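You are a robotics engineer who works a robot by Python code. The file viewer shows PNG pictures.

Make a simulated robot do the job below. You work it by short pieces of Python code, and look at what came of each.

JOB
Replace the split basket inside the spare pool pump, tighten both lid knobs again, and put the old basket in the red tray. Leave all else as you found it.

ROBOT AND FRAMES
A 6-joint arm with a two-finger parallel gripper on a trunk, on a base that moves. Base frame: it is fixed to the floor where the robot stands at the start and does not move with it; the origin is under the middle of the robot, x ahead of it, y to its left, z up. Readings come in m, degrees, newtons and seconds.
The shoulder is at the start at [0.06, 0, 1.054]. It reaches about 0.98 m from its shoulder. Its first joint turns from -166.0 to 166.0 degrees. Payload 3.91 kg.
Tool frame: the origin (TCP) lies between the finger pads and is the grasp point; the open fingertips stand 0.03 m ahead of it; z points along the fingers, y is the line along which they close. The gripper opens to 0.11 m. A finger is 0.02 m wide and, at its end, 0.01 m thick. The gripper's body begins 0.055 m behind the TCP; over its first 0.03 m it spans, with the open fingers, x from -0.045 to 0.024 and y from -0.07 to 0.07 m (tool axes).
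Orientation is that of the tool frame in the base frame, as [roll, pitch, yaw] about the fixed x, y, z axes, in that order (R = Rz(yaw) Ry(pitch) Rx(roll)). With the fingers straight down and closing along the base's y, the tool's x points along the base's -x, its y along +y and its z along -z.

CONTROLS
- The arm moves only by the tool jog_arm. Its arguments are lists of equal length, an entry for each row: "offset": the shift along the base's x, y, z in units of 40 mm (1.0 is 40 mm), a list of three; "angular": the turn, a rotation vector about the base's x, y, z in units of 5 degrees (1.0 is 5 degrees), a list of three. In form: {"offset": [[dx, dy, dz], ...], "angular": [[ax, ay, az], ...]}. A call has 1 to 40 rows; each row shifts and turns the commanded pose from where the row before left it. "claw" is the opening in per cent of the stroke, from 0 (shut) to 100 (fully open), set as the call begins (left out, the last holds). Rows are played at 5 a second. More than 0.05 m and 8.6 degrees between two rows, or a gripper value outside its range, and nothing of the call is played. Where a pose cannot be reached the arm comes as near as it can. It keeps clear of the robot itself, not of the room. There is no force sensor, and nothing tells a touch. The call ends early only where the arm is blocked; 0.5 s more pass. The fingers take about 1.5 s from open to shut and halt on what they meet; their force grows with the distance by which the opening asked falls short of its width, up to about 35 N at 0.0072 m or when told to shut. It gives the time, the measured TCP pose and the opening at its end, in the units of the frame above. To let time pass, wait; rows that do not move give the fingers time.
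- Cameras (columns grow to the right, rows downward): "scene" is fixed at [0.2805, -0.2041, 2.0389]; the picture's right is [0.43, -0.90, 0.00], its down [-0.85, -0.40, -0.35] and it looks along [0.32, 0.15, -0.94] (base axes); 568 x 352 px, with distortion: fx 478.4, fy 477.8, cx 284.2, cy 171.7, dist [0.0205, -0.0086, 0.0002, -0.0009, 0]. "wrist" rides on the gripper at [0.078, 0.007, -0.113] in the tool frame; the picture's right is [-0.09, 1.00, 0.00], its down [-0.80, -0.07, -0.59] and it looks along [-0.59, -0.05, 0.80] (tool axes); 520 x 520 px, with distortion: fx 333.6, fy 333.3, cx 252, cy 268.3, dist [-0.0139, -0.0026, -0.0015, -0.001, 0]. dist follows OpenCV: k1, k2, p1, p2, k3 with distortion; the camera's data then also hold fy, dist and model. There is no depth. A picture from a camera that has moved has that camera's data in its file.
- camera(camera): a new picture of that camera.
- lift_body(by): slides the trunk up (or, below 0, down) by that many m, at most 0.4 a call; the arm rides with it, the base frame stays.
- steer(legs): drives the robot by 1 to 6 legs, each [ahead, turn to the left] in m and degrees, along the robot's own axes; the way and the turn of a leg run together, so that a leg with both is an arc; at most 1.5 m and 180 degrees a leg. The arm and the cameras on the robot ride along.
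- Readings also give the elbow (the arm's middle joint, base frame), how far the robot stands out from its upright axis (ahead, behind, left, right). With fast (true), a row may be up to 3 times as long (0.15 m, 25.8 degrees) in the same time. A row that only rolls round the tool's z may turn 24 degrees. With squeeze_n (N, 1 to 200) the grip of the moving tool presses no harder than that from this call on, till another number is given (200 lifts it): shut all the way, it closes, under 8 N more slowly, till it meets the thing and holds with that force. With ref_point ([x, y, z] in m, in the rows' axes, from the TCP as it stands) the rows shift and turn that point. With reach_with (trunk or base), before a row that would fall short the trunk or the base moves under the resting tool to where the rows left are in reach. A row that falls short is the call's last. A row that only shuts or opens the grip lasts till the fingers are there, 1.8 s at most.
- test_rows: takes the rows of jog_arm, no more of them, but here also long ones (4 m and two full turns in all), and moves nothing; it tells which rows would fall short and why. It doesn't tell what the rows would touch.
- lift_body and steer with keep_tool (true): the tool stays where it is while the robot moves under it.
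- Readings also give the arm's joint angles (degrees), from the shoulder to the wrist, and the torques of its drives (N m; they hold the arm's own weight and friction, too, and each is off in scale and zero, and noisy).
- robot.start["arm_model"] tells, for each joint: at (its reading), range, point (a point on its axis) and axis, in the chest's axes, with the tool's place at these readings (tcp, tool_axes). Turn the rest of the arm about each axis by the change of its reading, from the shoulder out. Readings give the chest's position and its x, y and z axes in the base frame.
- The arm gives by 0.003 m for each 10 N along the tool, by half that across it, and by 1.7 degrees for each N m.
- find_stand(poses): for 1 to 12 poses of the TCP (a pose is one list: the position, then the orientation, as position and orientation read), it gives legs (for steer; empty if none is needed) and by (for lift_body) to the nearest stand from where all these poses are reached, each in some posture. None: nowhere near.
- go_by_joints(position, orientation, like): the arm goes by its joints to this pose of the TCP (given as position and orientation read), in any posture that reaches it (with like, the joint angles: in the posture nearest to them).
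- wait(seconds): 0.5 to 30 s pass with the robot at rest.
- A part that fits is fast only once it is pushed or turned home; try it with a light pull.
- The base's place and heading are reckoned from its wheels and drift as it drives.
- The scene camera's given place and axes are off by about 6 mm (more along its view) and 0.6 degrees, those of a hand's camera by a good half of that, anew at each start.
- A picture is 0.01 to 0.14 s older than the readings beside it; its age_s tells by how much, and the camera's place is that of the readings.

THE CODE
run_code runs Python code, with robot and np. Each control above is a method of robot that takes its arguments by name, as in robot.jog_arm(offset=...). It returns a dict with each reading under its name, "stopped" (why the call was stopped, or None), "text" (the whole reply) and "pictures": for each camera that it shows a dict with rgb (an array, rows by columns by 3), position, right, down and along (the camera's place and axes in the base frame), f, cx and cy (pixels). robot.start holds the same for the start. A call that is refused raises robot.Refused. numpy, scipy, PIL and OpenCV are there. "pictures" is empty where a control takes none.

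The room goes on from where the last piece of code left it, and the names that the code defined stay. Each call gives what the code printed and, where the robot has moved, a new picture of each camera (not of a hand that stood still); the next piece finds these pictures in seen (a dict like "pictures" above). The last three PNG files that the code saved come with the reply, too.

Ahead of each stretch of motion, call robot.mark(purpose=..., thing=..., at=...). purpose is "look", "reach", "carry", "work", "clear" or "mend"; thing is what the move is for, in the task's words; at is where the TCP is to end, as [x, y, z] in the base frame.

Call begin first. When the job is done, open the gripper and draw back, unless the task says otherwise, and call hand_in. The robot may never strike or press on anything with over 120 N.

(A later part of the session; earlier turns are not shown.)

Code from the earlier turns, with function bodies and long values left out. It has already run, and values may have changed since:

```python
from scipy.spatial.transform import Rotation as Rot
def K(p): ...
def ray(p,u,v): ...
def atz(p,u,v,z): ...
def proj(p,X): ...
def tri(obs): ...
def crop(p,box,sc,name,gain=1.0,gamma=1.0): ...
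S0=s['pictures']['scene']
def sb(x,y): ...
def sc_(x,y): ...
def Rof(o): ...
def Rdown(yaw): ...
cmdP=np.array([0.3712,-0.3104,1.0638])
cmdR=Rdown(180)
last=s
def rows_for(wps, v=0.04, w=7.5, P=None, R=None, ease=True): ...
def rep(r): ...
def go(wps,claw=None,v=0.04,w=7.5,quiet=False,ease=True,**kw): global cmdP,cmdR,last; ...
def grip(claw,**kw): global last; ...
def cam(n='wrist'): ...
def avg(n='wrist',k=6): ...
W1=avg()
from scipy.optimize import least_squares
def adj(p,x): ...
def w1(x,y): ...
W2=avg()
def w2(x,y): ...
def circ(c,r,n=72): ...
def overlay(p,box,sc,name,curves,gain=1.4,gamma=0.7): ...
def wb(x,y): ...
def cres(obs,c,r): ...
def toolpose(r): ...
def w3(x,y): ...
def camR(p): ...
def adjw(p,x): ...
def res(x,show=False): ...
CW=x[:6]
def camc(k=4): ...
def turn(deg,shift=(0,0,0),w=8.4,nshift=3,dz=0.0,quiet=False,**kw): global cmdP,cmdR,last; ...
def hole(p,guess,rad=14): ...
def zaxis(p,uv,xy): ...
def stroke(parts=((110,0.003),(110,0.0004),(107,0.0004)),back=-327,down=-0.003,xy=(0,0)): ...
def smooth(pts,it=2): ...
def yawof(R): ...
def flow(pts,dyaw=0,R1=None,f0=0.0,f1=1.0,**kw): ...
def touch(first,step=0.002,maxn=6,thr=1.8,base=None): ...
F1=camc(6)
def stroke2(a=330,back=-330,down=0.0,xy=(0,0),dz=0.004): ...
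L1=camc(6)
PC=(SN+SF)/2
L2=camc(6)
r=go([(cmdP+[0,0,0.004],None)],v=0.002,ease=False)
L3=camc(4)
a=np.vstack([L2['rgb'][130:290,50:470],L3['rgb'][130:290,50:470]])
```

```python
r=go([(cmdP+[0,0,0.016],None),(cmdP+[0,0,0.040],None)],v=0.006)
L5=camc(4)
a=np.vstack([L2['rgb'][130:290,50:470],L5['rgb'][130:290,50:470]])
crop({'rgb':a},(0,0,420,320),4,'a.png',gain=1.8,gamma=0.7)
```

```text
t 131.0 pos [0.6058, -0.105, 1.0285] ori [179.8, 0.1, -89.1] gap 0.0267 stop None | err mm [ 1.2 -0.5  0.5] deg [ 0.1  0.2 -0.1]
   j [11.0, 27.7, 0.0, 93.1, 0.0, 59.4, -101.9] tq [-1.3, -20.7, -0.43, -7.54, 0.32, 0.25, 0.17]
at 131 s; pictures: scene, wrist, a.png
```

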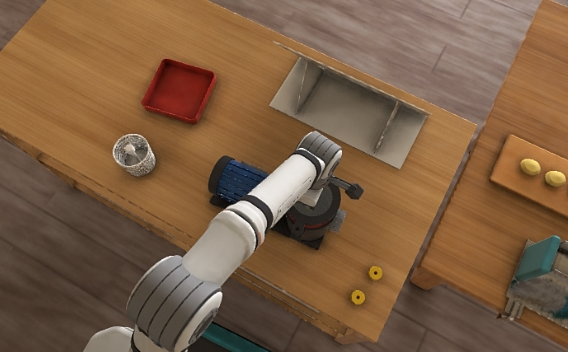

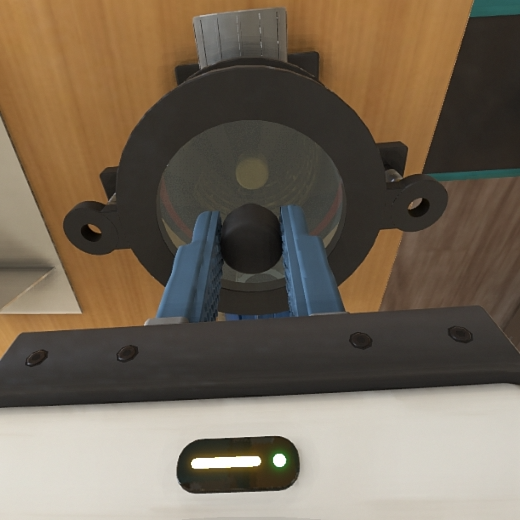

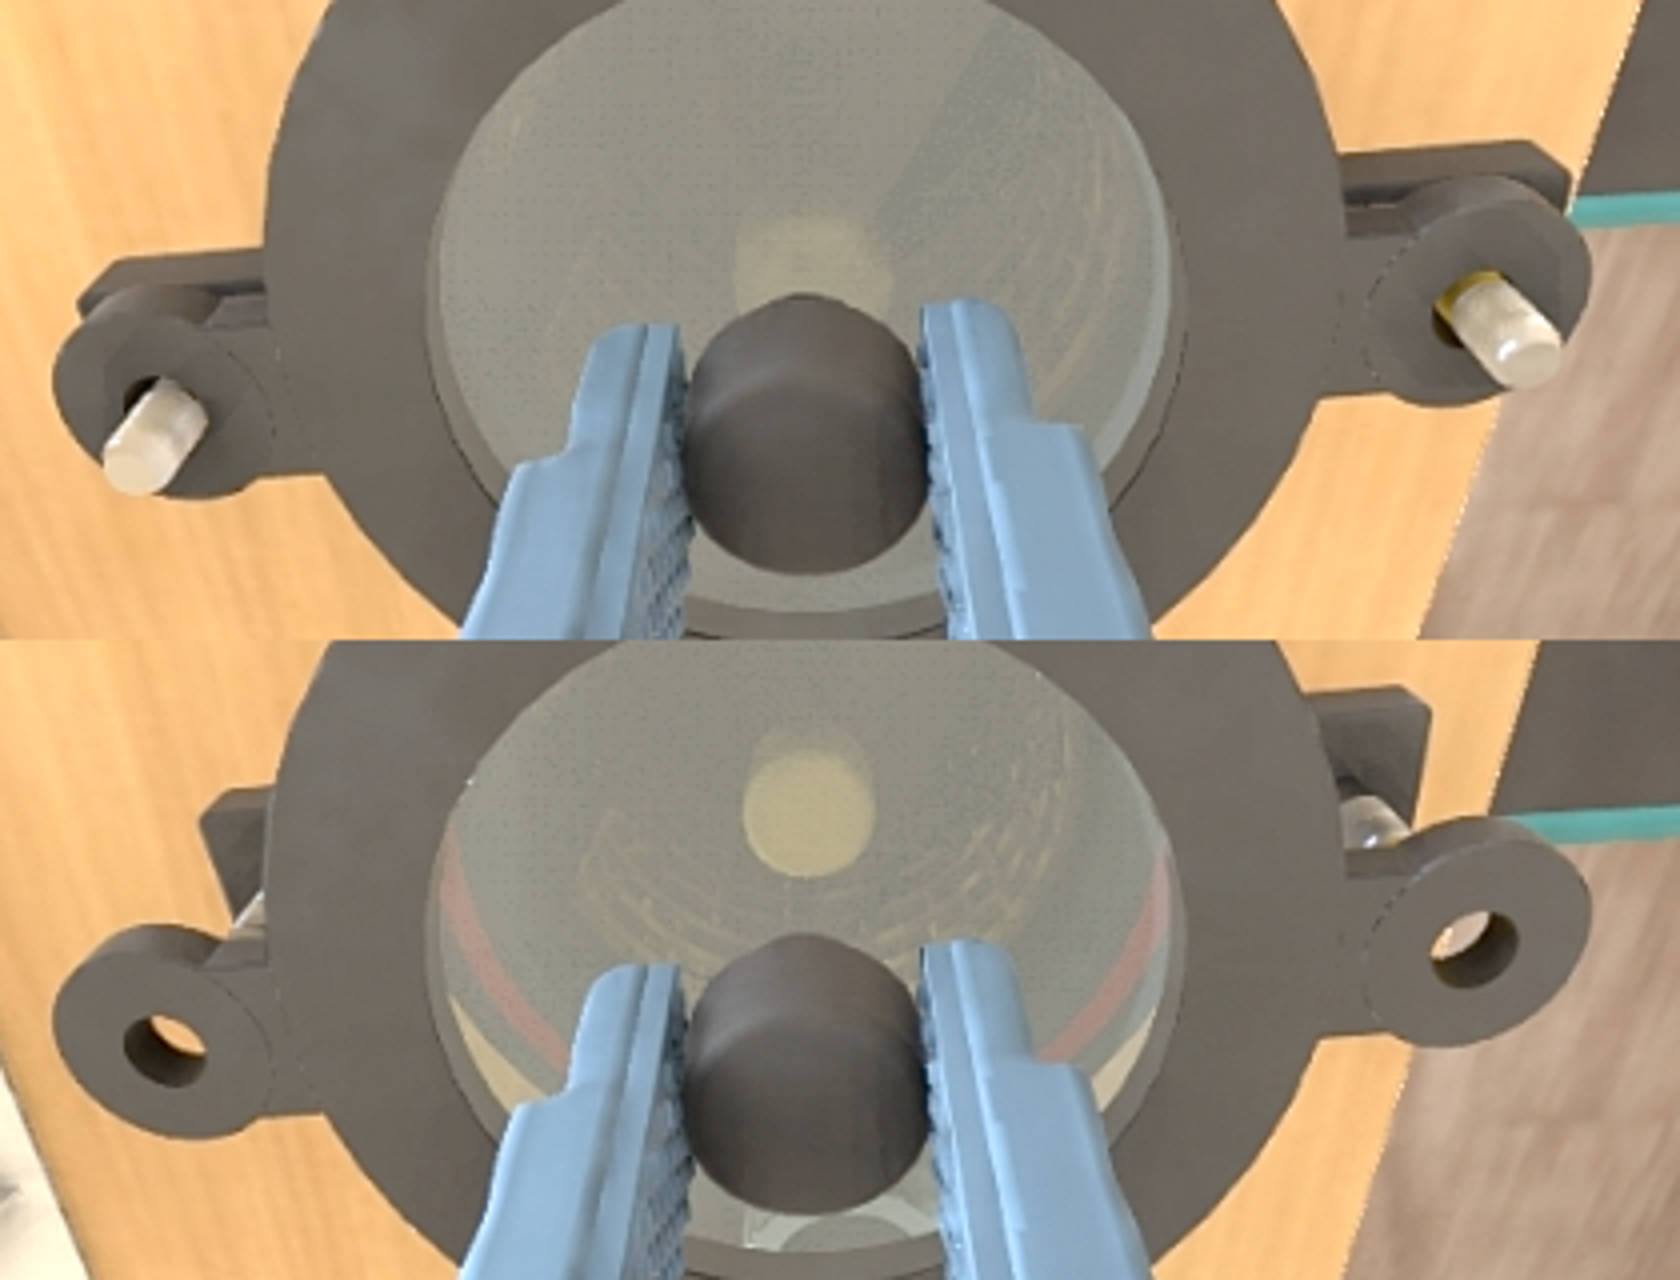

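```python
robot.mark(purpose='carry',thing='pump lid',at=[0.70,-0.295,0.825])
r=flow([[0.62,-0.14,1.05],[0.70,-0.295,1.04],[0.70,-0.295,0.838]],v=0.032)
L6=camc(3)
S2=cam('scene');crop(S2,(270,160,360,250),10,'a.png',gain=1.6,gamma=0.7)
```

```text
t 134.2 pos [0.7014, -0.2963, 0.839] ori [179.8, 0.1, -89.0] gap 0.0267 stop None | err mm [ 1.4 -1.3  1. ] deg [0.1 0.2 0. ]
   j [24.8, 62.3, 0.0, 59.4, -0.1, 58.5, -115.7] tq [-0.58, -29.18, -0.43, -6.98, 0.35, 0.14, 0.1]
at 134 s; pictures: scene, wrist, a.png
```

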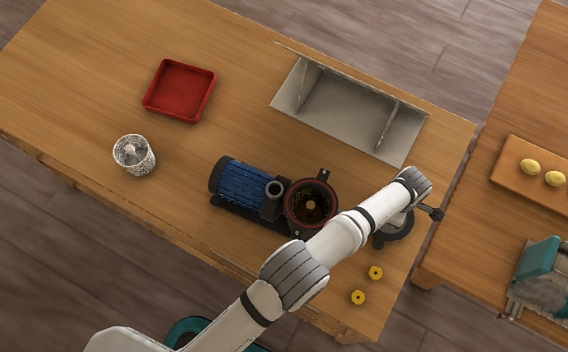

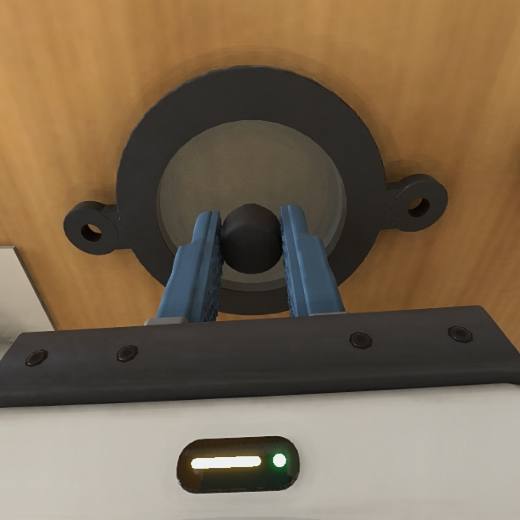

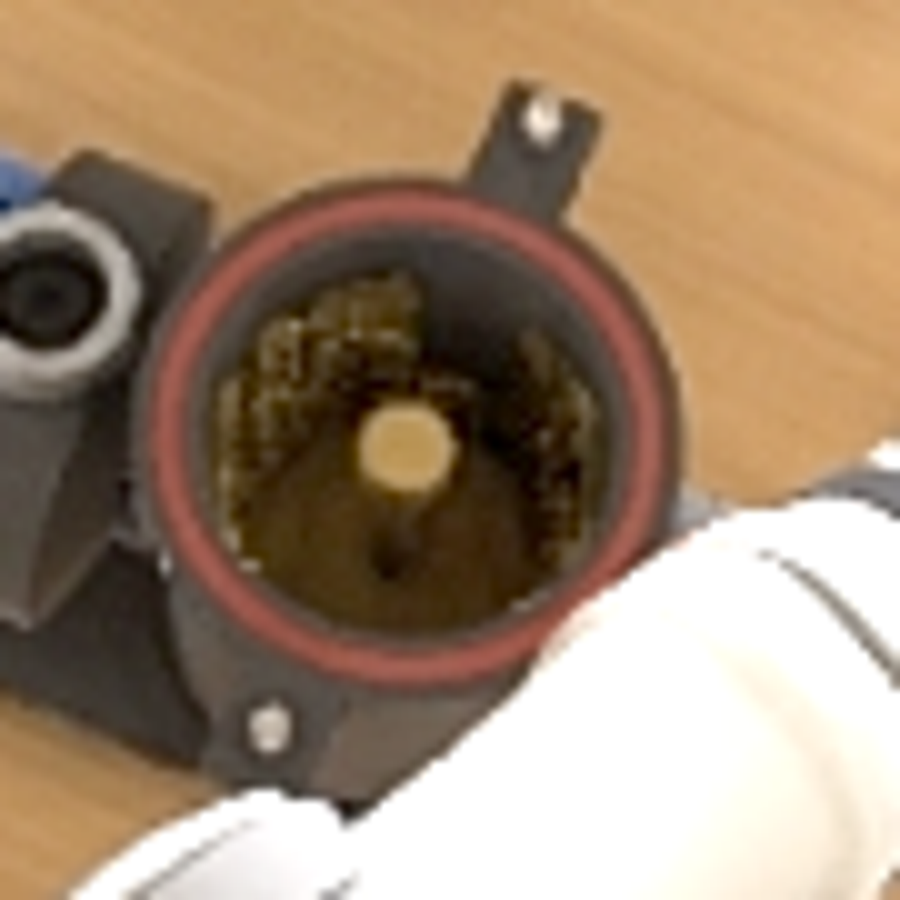

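```python
def touch(first,step=0.002,maxn=6,thr=2.0,base=None,v=0.005):
    b=np.array(last['joint torques']) if base is None else np.array(base)
    for i in range(maxn):
        r=go([(cmdP+[0,0,-(first if i==0 else step)],None)],v=v,ease=False)
        dt=np.array(r['joint torques'])-b
        if dt[1]>thr: print('touch',dt);return True
    return False
touch(0.012,step=0.003,thr=2.8)
```

```text
t 135.1 pos [0.7008, -0.2959, 0.8319] ori [179.8, 0.1, -89.0] gap 0.0267 stop None | err mm [ 0.8 -0.9  5.9] deg [0.1 0.2 0. ]
   j [24.8, 63.2, 0.0, 59.0, -0.1, 57.9, -115.7] tq [-1.09, -23.31, -0.33, -5.57, 0.47, -0.07, 0.12]
touch [-0.51  5.87  0.1   1.41  0.12 -0.21  0.02]
at 135 s; pictures: scene, wrist
```

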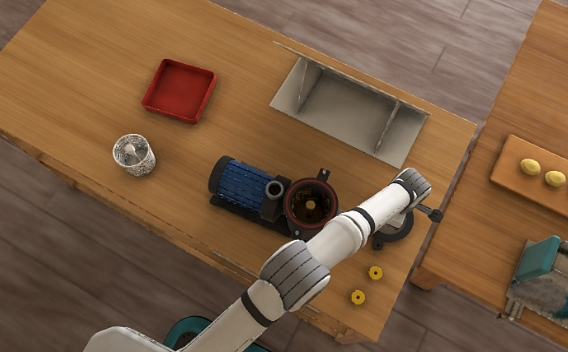

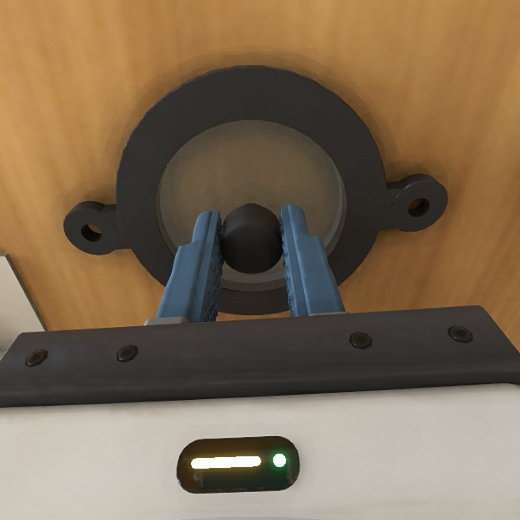

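```python
lidT=dict(last);L7=camc(4)
W1c=adjw(W1,CW);W2c=adjw(W2,CW)
print('stem top',tri([(L5,50+809/4-.38,130+(815-640)/4-.38),(F1,200+55.5-.45,250+35.8-.45),(W1c,*w1(572,897))]))
B0=tri([(L5,50+809/4-.38,130+(815-640)/4-.38),(F1,200+55.5-.45,250+35.8-.45),(W1c,*w1(572,897))])[0]
print('dia',np.linalg.norm(atz(L5,50+743/4,173.4,B0[2])-atz(L5,50+875/4,173.4,B0[2])))
# refit the scene camera on known points
Sx=avg('scene',6)
kn=[((0.5230,-0.1073,0.974),sb(817,765)),((0.6871,-0.1043,0.974),sb(1038,267)),((0.397,-0.3825,0.779),(376.15,341.85)),((0.4705,-0.2998,0.806),(358.0,297.0)),((0.547,-0.3175,0.806),(375.7,272.3))]
def res(x):
    Sa=adj(S0,x);o=list(x[:3]/0.008)+list(x[3:6]/0.006)
    for X,uv in kn: o+=list((proj(Sa,X)[0]-uv)/0.5)
    return o
sol=least_squares(res,np.zeros(6));print(sol.x,sol.fun);SA=adj(Sx,sol.x)
for z in(0.80,0.81):
    C=np.array([atz(SA,*sc_(*q),z) for q in[(485,88),(848,188),(712,530),(320,415)]]);print(C,C.mean(0),np.linalg.norm(C-np.roll(C,1,0),axis=1))
for z in(0.87,0.89,0.91): print(z,'new stem',atz(SA,*sc_(240,722),z),'rim',atz(SA,*sc_(252,738),z),np.linalg.norm(atz(SA,*sc_(125,745),z)-atz(SA,*sc_(378,725),z)))
print('bottom',atz(SA,*sc_(322,812),0.78))
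crop(SA,(100,120,170,190),14,'a.png');crop(SA,(130,50,225,135),11,'b.png',gamma=0.7)
```

```text
stem top (array([ 0.6057, -0.1062,  0.9271]), [0.0006766733160753249, 0.0008920650697923432, 0.0003258358463365465])
dia 0.021465699449994314
[ 0.0107  0.0033 -0.0012 -0.0004  0.0012 -0.0092] [ 1.336   0.4165 -0.15   -0.062   0.1955 -1.5352  0.2326 -0.0207  0.5091
  0.5588  0.2746 -1.0958 -0.7567  0.7783 -0.3537 -0.1239]
[[0.8809 0.4968 0.8   ]
 [0.9025 0.3307 0.8   ]
 [0.7348 0.3045 0.8   ]
 [0.7131 0.4782 0.8   ]] [0.8078 0.4026 0.8   ] [0.1689 0.1675 0.1697 0.175 ]
[[0.876  0.4911 0.81  ]
 [0.8974 0.3263 0.81  ]
 [0.7311 0.3004 0.81  ]
 [0.7095 0.4726 0.81  ]] [0.8035 0.3976 0.81  ] [0.1675 0.1661 0.1683 0.1736]
0.87 new stem [0.5626 0.3983 0.87  ] rim [0.5588 0.3907 0.87  ] 0.094836387884504
0.89 new stem [0.5577 0.3879 0.89  ] rim [0.554  0.3804 0.89  ] 0.0932008390043999
0.91 new stem [0.5528 0.3775 0.91  ] rim [0.5492 0.3702 0.91  ] 0.09156529012429576
bottom [0.5644 0.3939 0.78  ]
at 135 s; pictures: a.png, b.png
```

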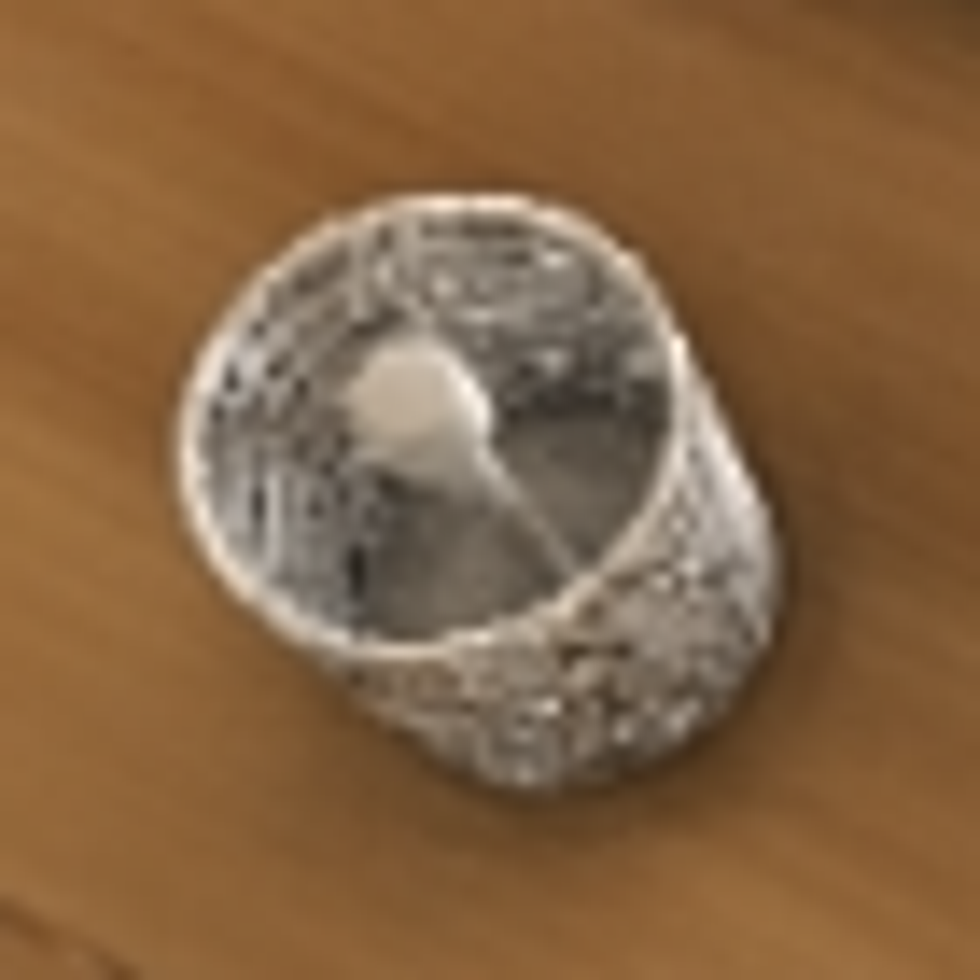

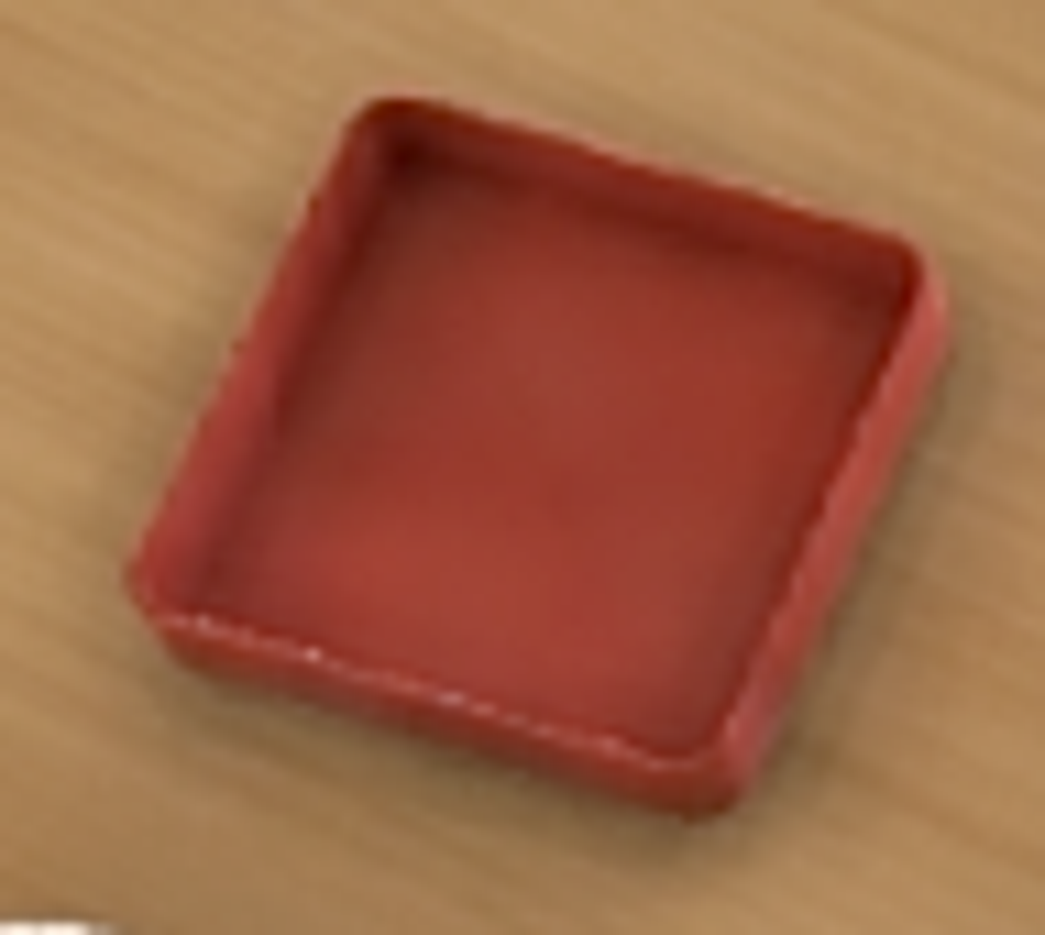

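```python
def Rt(az,tilt): return Rot.from_euler('z',az,degrees=True)*Rot.from_euler('y',-tilt,degrees=True)*Rdown(180)
def tcp_for(G,R,ahead=0.016): return np.array(G)-ahead*R.apply([0,0,1])
def test(wps):
    off=[];ang=[];p=cmdP;r=cmdR
    for P,R in wps:
        off.append(((np.array(P)-p)/0.04).tolist());ang.append((np.degrees((R*r.inv()).as_rotvec())/5).tolist());p=np.array(P);r=R
    print(robot.test_rows(offset=off,angular=ang)['text'])
for tilt in (16,20):
    Ra=Rt(-10,tilt);Rb=Rt(27.5,tilt)
    test([(cmdP+[0,0,0.2],cmdR),(tcp_for([0.605,-0.106,1.0],Ra),Ra),(tcp_for([0.605,-0.106,0.918],Ra),Ra),(tcp_for([0.605,-0.106,1.09],Ra),Ra),(tcp_for([0.785,0.378,0.99],Rb),Rb),(tcp_for([0.785,0.378,0.875],Rb),Rb)])
```

```text
every row is in reach
every row is in reach
at 135 s; pictures: scene, wrist
```

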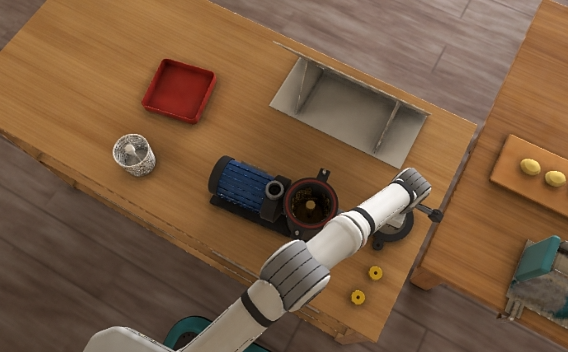

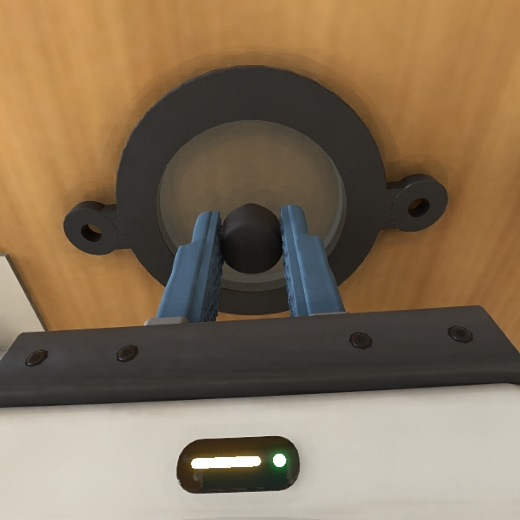

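```python
robot.mark(purpose='clear',thing='pump lid',at=[0.70,-0.295,0.88])
go([(cmdP+[0,0,0.004],None)],claw=34,ease=False)
grip(34)
Ra=Rt(-10,20);Gold=np.array([0.6052,-0.106,0.918])
robot.mark(purpose='reach',thing='split basket',at=tcp_for(Gold,Ra).tolist())
r=flow([[0.70,-0.295,1.04],tcp_for(Gold+[0,0,0.13],Ra),tcp_for(Gold+[0,0,0.06],Ra)],R1=Ra,f0=0.1,f1=0.9)
O1=camc(6)
overlay(O1,(100,40,420,320),4,'a.png',[circ(np.r_[PC,0.927],0.0107,36),circ(np.r_[PC,0.940],0.05),circ(np.r_[PC,0.910],0.0107,36)],gain=1.8)
```

```text
t 136.0 pos [0.7011, -0.2958, 0.8322] ori [179.8, 0.1, -89.0] gap 0.0377 stop None | err mm [ 1.1 -0.8  2.2] deg [0.1 0.2 0. ]
   j [24.8, 63.1, 0.0, 59.1, -0.1, 58.0, -115.7] tq [-1.2, -27.95, -0.32, -6.83, 0.3, 0.26, 0.15]
t 136.3 pos [0.7012, -0.2958, 0.8322] ori [179.8, 0.1, -89.0] gap 0.0377 stop None | err mm [ 1.2 -0.8  2.2] deg [0.1 0.2 0. ]
   j [24.8, 63.1, 0.0, 59.1, -0.1, 58.0, -115.7] tq [-1.04, -27.96, -0.47, -6.56, 0.31, 0.2, 0.17]
t 140.0 pos [0.6003, -0.1056, 0.9934] ori [180.0, 20.3, 169.7] gap 0.0377 stop None | err mm [ 0.5 -0.6  0.4] deg [-0.1 -0.3 -0.3]
   j [11.3, 21.9, 0.0, 111.2, 0.8, 26.7, -1.6] tq [-1.45, -17.45, -0.24, -6.26, 0.28, -0.11, 0.21]
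at 140 s; pictures: scene, wrist, a.png
```

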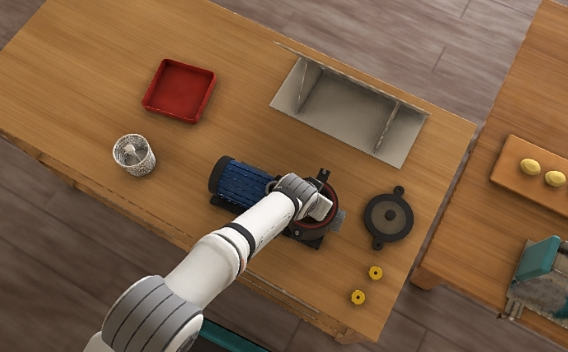

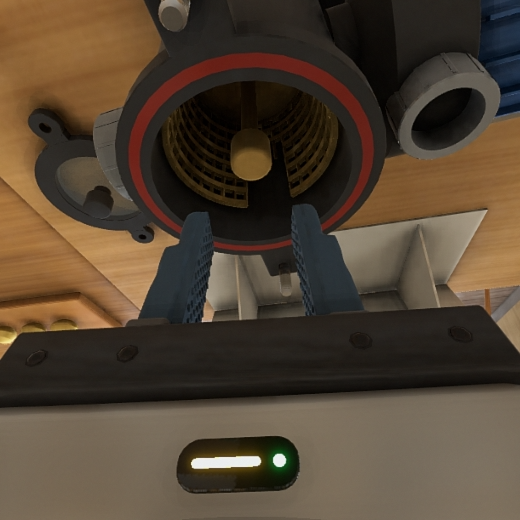

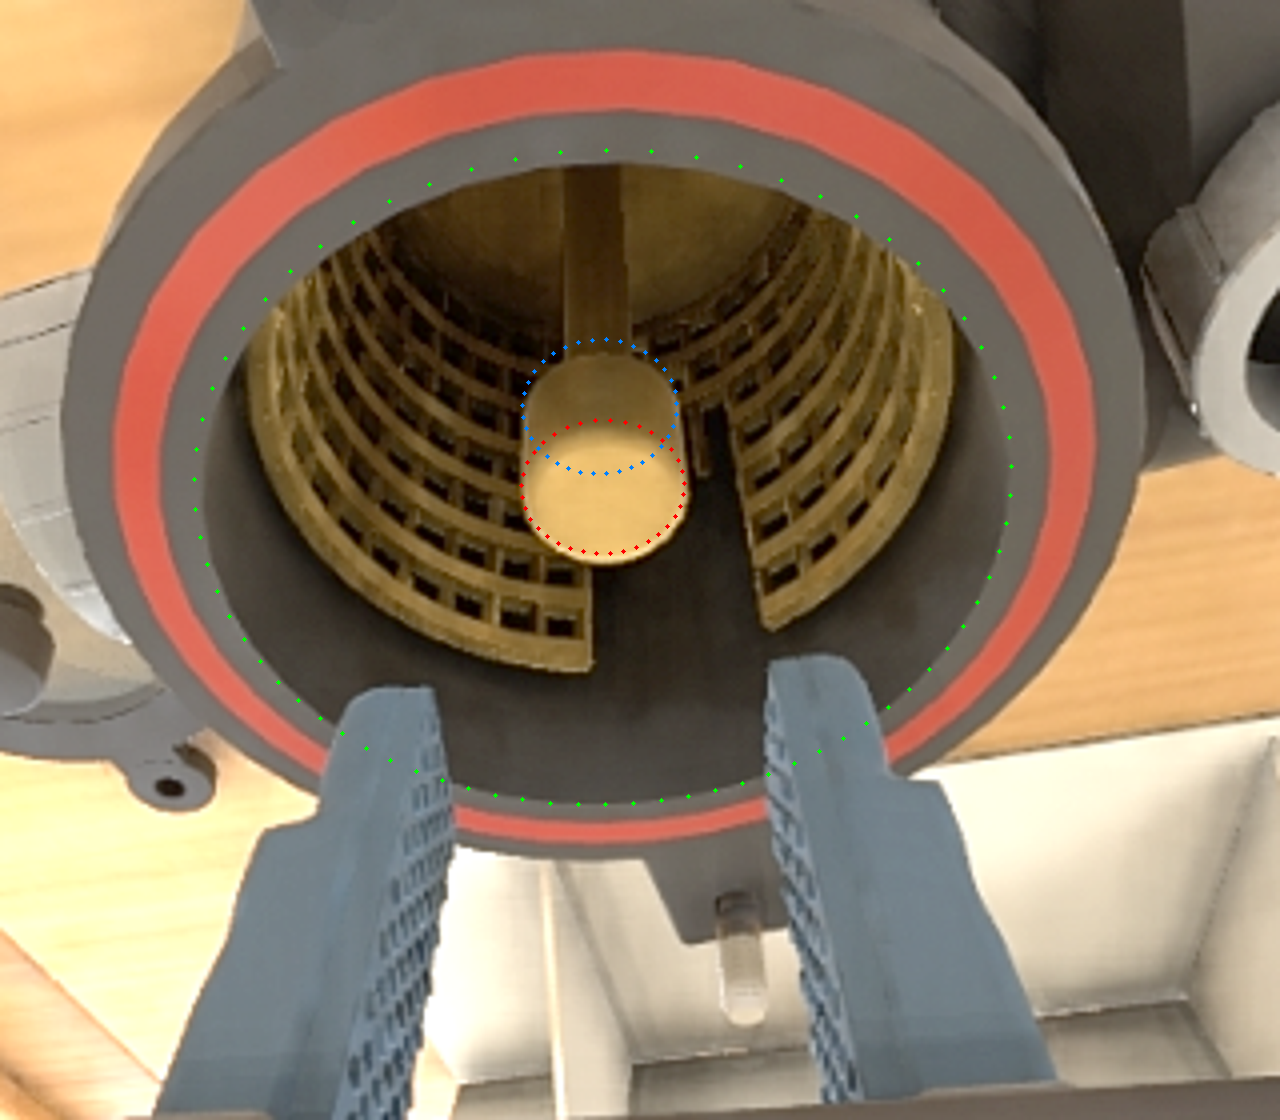

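```python
X,e=tri([(L1,60+817/4,40+1052/4),(O1,451,117)]);print('outlet',X,e)
if X[2]<0.968:
    Gold=np.array([0.6055,-0.106,0.9195])
    r=go([(tcp_for(Gold,Ra),None)],v=0.02)
    r=grip(0)
    oldSeat=dict(last);O2=camc(4);crop(O2,(130,120,380,320),5,'a.png',gain=1.8,gamma=0.7)
```

```text
outlet [ 0.6032 -0.0096  0.9297] [0.0008499840138016588, 0.0008499840138016892]
t 141.1 pos [0.6013, -0.1065, 0.9369] ori [-180.0, 20.2, 169.8] gap 0.0377 stop None | err mm [ 1.2 -1.5  2.4] deg [-0.  -0.2 -0.2]
   j [11.2, 27.5, 0.0, 113.4, 1.1, 18.9, -2.0] tq [-1.16, -18.29, -0.36, -5.23, 0.41, -0.25, 0.14]
t 141.8 pos [0.6009, -0.1075, 0.9355] ori [-180.0, 20.2, 169.8] gap 0.0206 stop None | err mm [ 0.8 -2.5  1. ] deg [-0.  -0.2 -0.2]
   j [11.3, 27.4, 0.0, 113.5, 1.2, 18.9, -2.2] tq [-1.01, -18.18, -0.29, -5.49, 0.29, -0.19, 0.2]
at 142 s; pictures: scene, wrist, a.png
```

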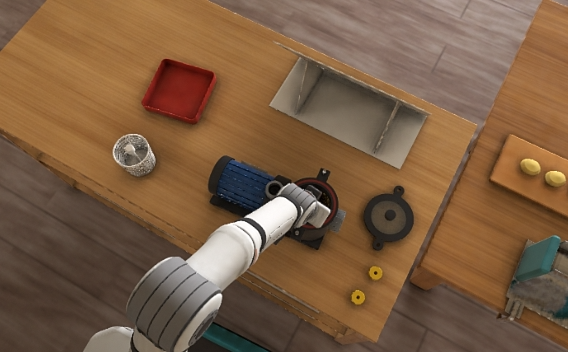

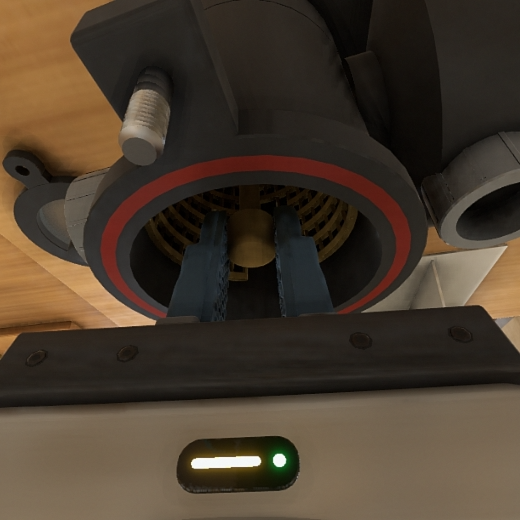

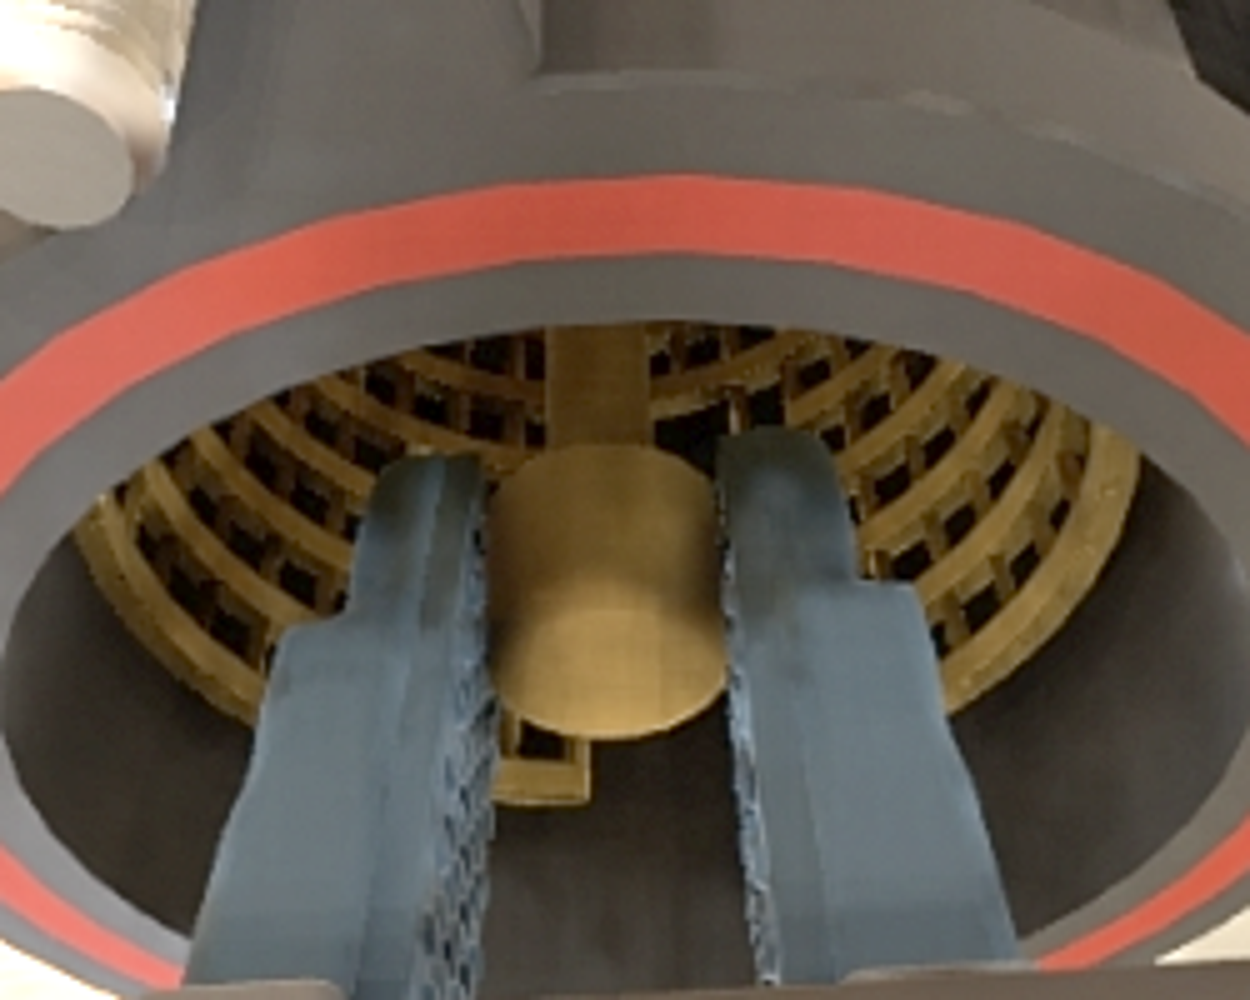

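```python
def knobdiff(a,b,box=(228,200,276,272)):
    f=lambda p:(lambda g:(g-g.mean())/g.std())(p['rgb'][box[1]:box[3],box[0]:box[2]].astype(float).mean(2))
    return float((f(a)*f(b)).mean())
robot.mark(purpose='carry',thing='split basket',at=tcp_for([0.79,0.383,0.88],Rt(27.5,20)).tolist())
r=go([(cmdP+[0,0,0.015],None)],v=0.006,ease=False)
O3=camc(3);print(knobdiff(O2,O3))
a=np.hstack([O2['rgb'][150:320,160:350],O3['rgb'][150:320,160:350]])
crop({'rgb':a},(0,0,380,170),4,'a.png',gain=1.8,gamma=0.7)
```

```text
t 142.9 pos [0.6009, -0.1063, 0.9501] ori [-180.0, 20.2, 169.8] gap 0.0205 stop None | err mm [ 0.8 -1.3  0.6] deg [-0.  -0.2 -0.2]
   j [11.2, 25.8, 0.0, 113.0, 1.0, 21.0, -1.8] tq [-0.69, -18.42, -0.47, -5.82, 0.46, -0.1, 0.12]
0.8917622906636871
at 143 s; pictures: scene, wrist, a.png
```

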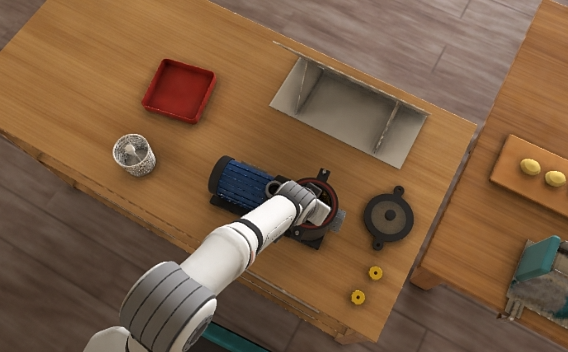

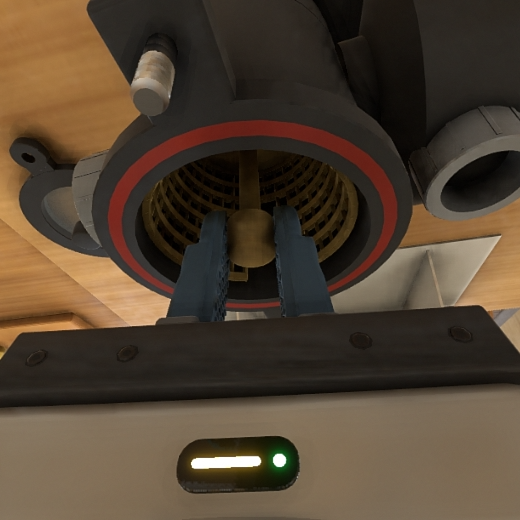

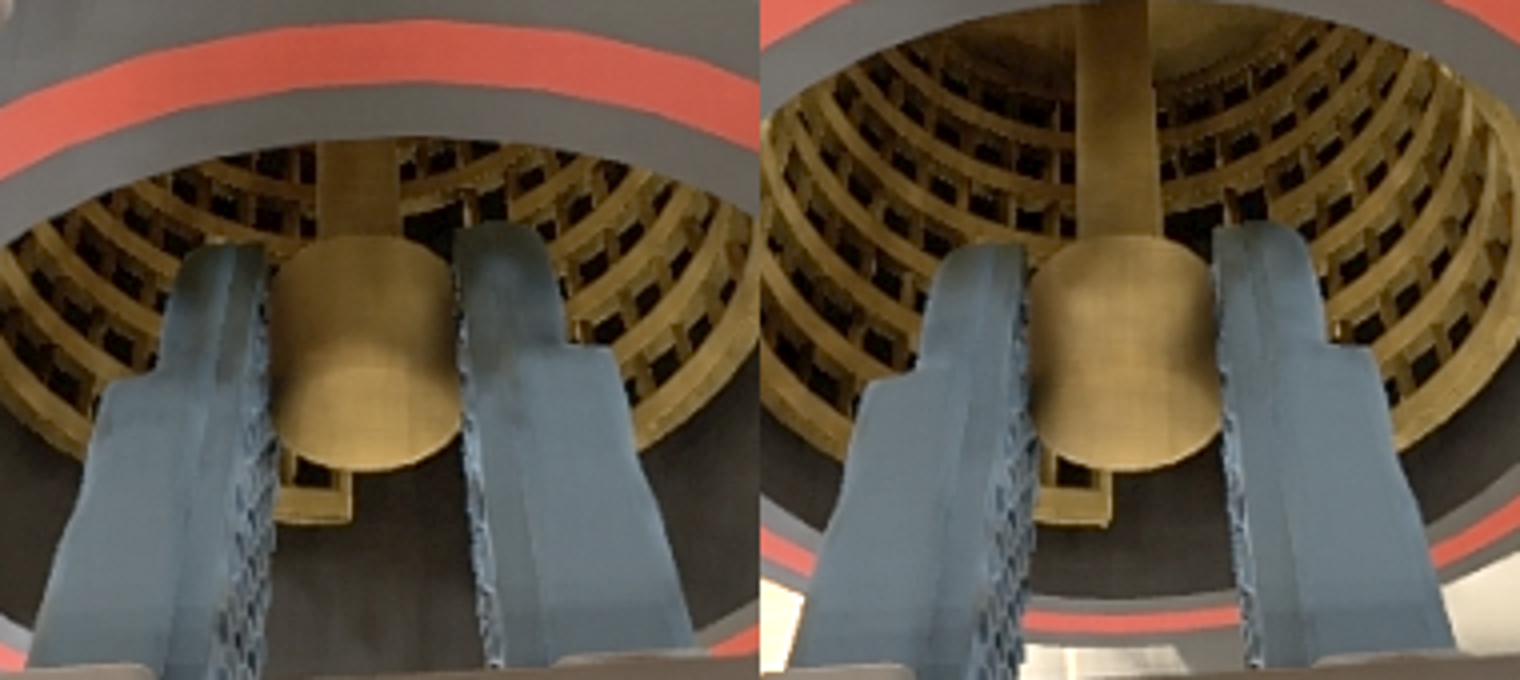

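```python
r=go([(cmdP+[0,0,0.165],None)],v=0.022)
O4=camc(4);dzb=np.array(last['position'])-np.array(oldSeat['position'])
top=np.array([0.6055,-0.1068,0.928])+dzb
overlay(O4,(100,40,420,320),4,'a.png',[circ(top,0.0107,36),circ(top-[0,0,0.018],0.046),circ(top-[0,0,0.108],0.046),circ(top-[0,0,0.108],0.004,12)],gain=1.5)
```

```text
t 145.7 pos [0.6011, -0.1058, 1.1148] ori [-180.0, 20.2, 169.8] gap 0.0205 stop None | err mm [ 1.  -0.8  0.3] deg [-0.  -0.2 -0.2]
   j [11.2, 13.6, 0.0, 102.2, 0.5, 44.0, -1.2] tq [-1.23, -15.67, -0.48, -7.5, 0.36, -0.28, 0.15]
at 146 s; pictures: scene, wrist, a.png
```

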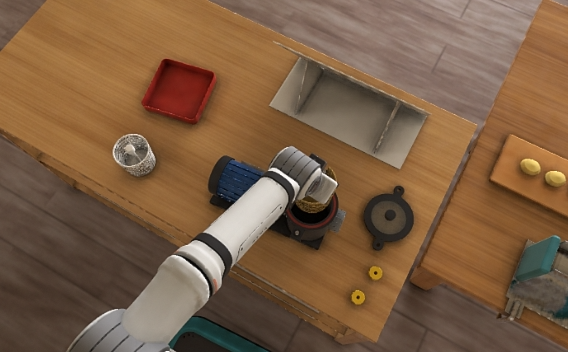

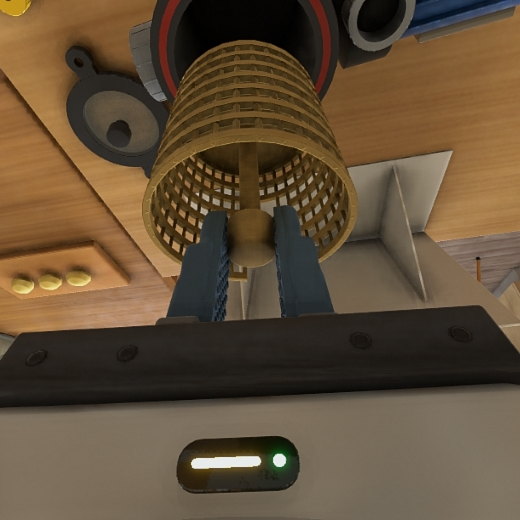

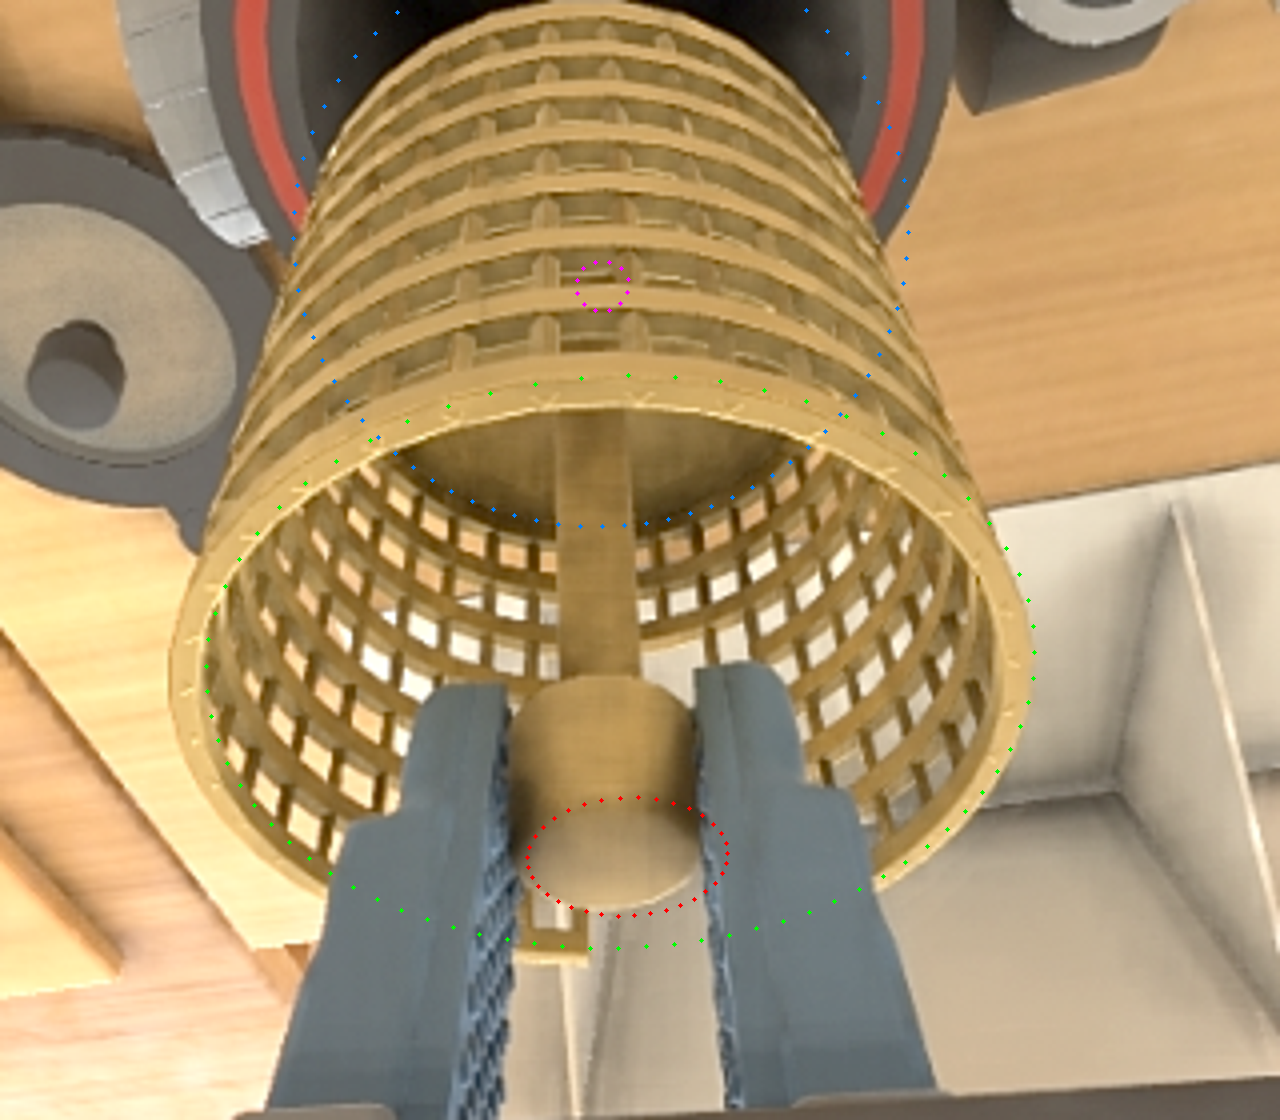

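```python
for h in(0.09,0.095,0.10,0.105,0.11):
    a=atz(O4,249,40.3,top[2]-h);b=atz(O4,249,173,top[2]-h+0.003);print(h,np.linalg.norm((a-top)[:2]),np.linalg.norm((b-top)[:2]))
Rb=Rt(27.5,20);Gt=np.array([0.79,0.384,0.782+0.10-0.009])
r=flow([tcp_for([0.70,0.15,1.10],Rb),tcp_for([0.785,0.38,1.03],Rb),tcp_for(Gt+[0,0,0.05],Rb)],R1=Rb,f1=0.85,v=0.035)
O5=camc(4)
Gn=np.array(last['position'])+0.016*Rof(last['orientation']).apply([0,0,1])
overlay(O5,(0,0,520,320),3,'a.png',[circ(np.r_[Gn[:2],0.782],0.043),C],gain=1.3)
```

```text
0.09 0.04586763672593686 0.029752955599284994
0.095 0.04386402283466251 0.03399360867837251
0.1 0.04186052804647209 0.03823607860916787
0.105 0.03985717032218392 0.04247982104690911
0.11 0.03785397142343302 0.04672448926731273
t 150.0 pos [0.786, 0.3807, 0.9389] ori [-179.9, 20.1, -152.5] gap 0.0205 stop None | err mm [ 0.9 -0.8  0.9] deg [-0.  -0.1 -0. ]
   j [-27.7, 66.0, 0.0, 37.6, -0.1, 56.2, 0.3] tq [-0.92, -30.05, -0.44, -7.91, 0.39, -0.11, 0.11]
at 150 s; pictures: scene, wrist, a.png
```

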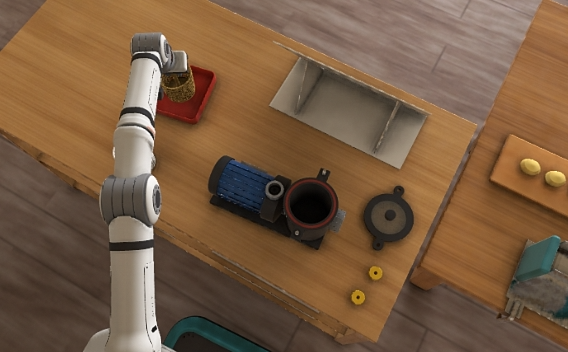

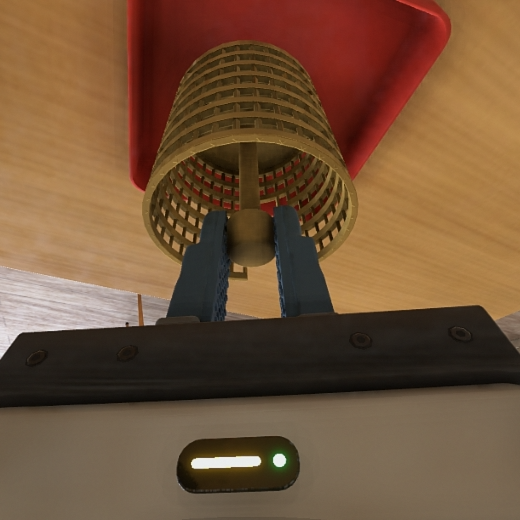

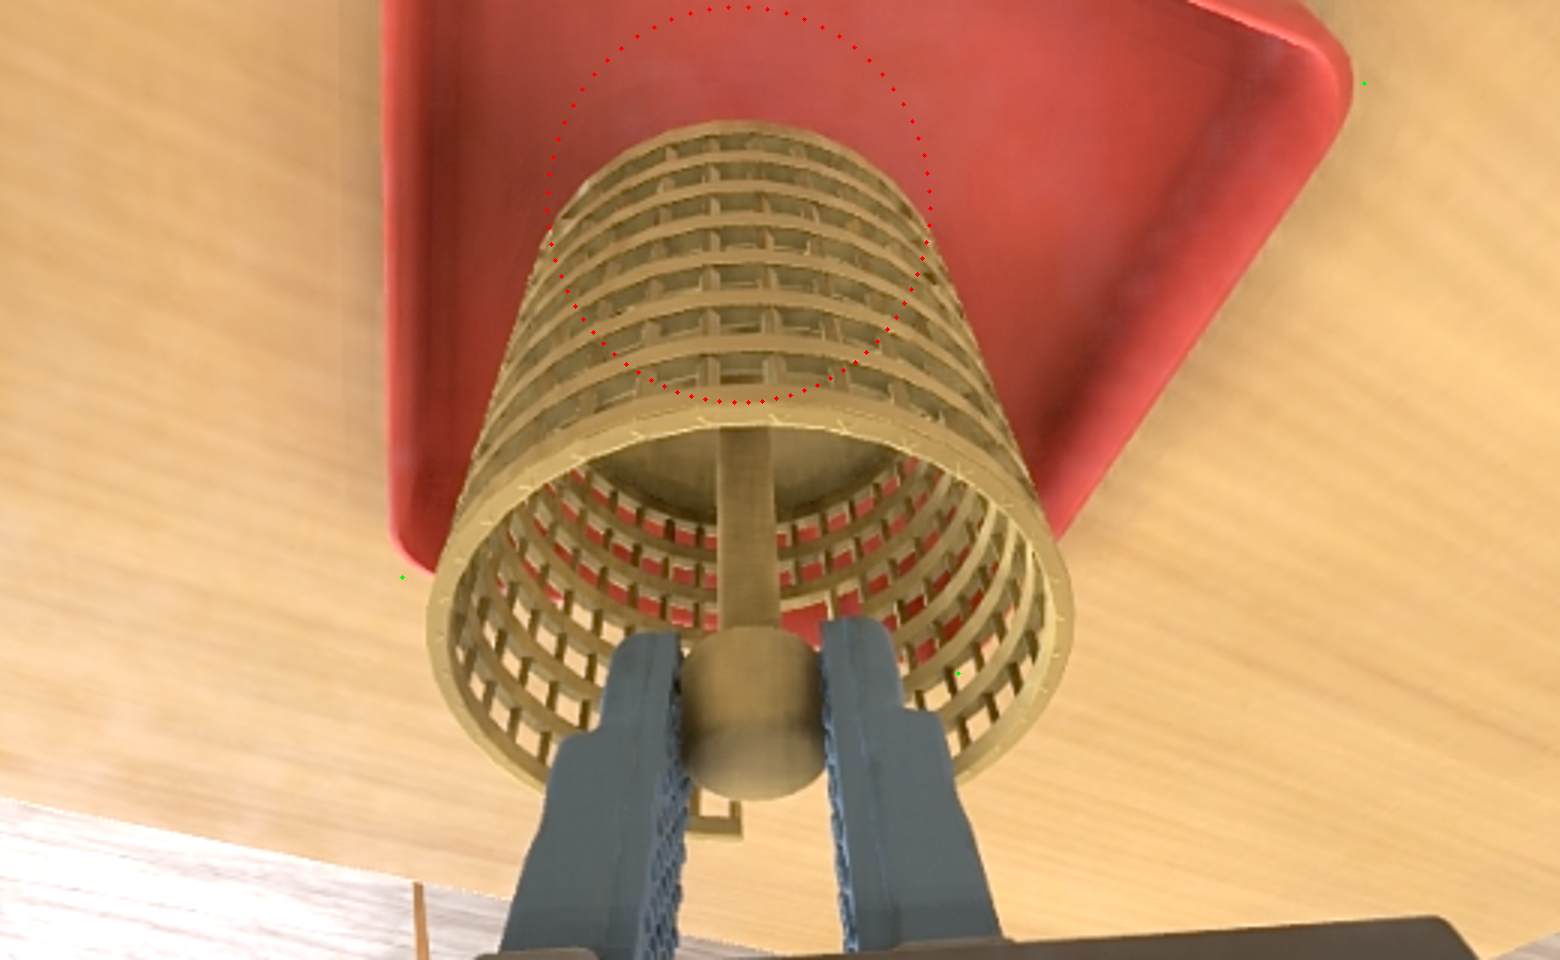

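```python
r=go([(cmdP+[0.001,0.006,-0.040],None)],v=0.016)
touch(0.007,step=0.003,thr=2.2)
O6=camc(3)
```

```text
t 151.3 pos [0.787, 0.3864, 0.8995] ori [-179.9, 20.1, -152.5] gap 0.0205 stop None | err mm [ 0.9 -1.1  1.5] deg [-0.  -0.1 -0. ]
   j [-28.0, 69.0, 0.0, 37.6, -0.3, 53.2, 0.7] tq [-0.88, -30.24, -0.4, -7.98, 0.39, -0.29, 0.12]
t 152.0 pos [0.7873, 0.3855, 0.8945] ori [-179.9, 20.2, -152.5] gap 0.0205 stop None | err mm [ 1.2 -2.   3.5] deg [ 0.  -0.2 -0. ]
   j [-28.0, 69.5, 0.0, 37.5, -0.2, 52.8, 0.7] tq [-0.93, -25.08, -0.54, -5.58, 0.41, -0.04, 0.1]
touch [-0.05  5.16 -0.14  2.4   0.02  0.25 -0.02]
at 152 s; pictures: scene, wrist
```

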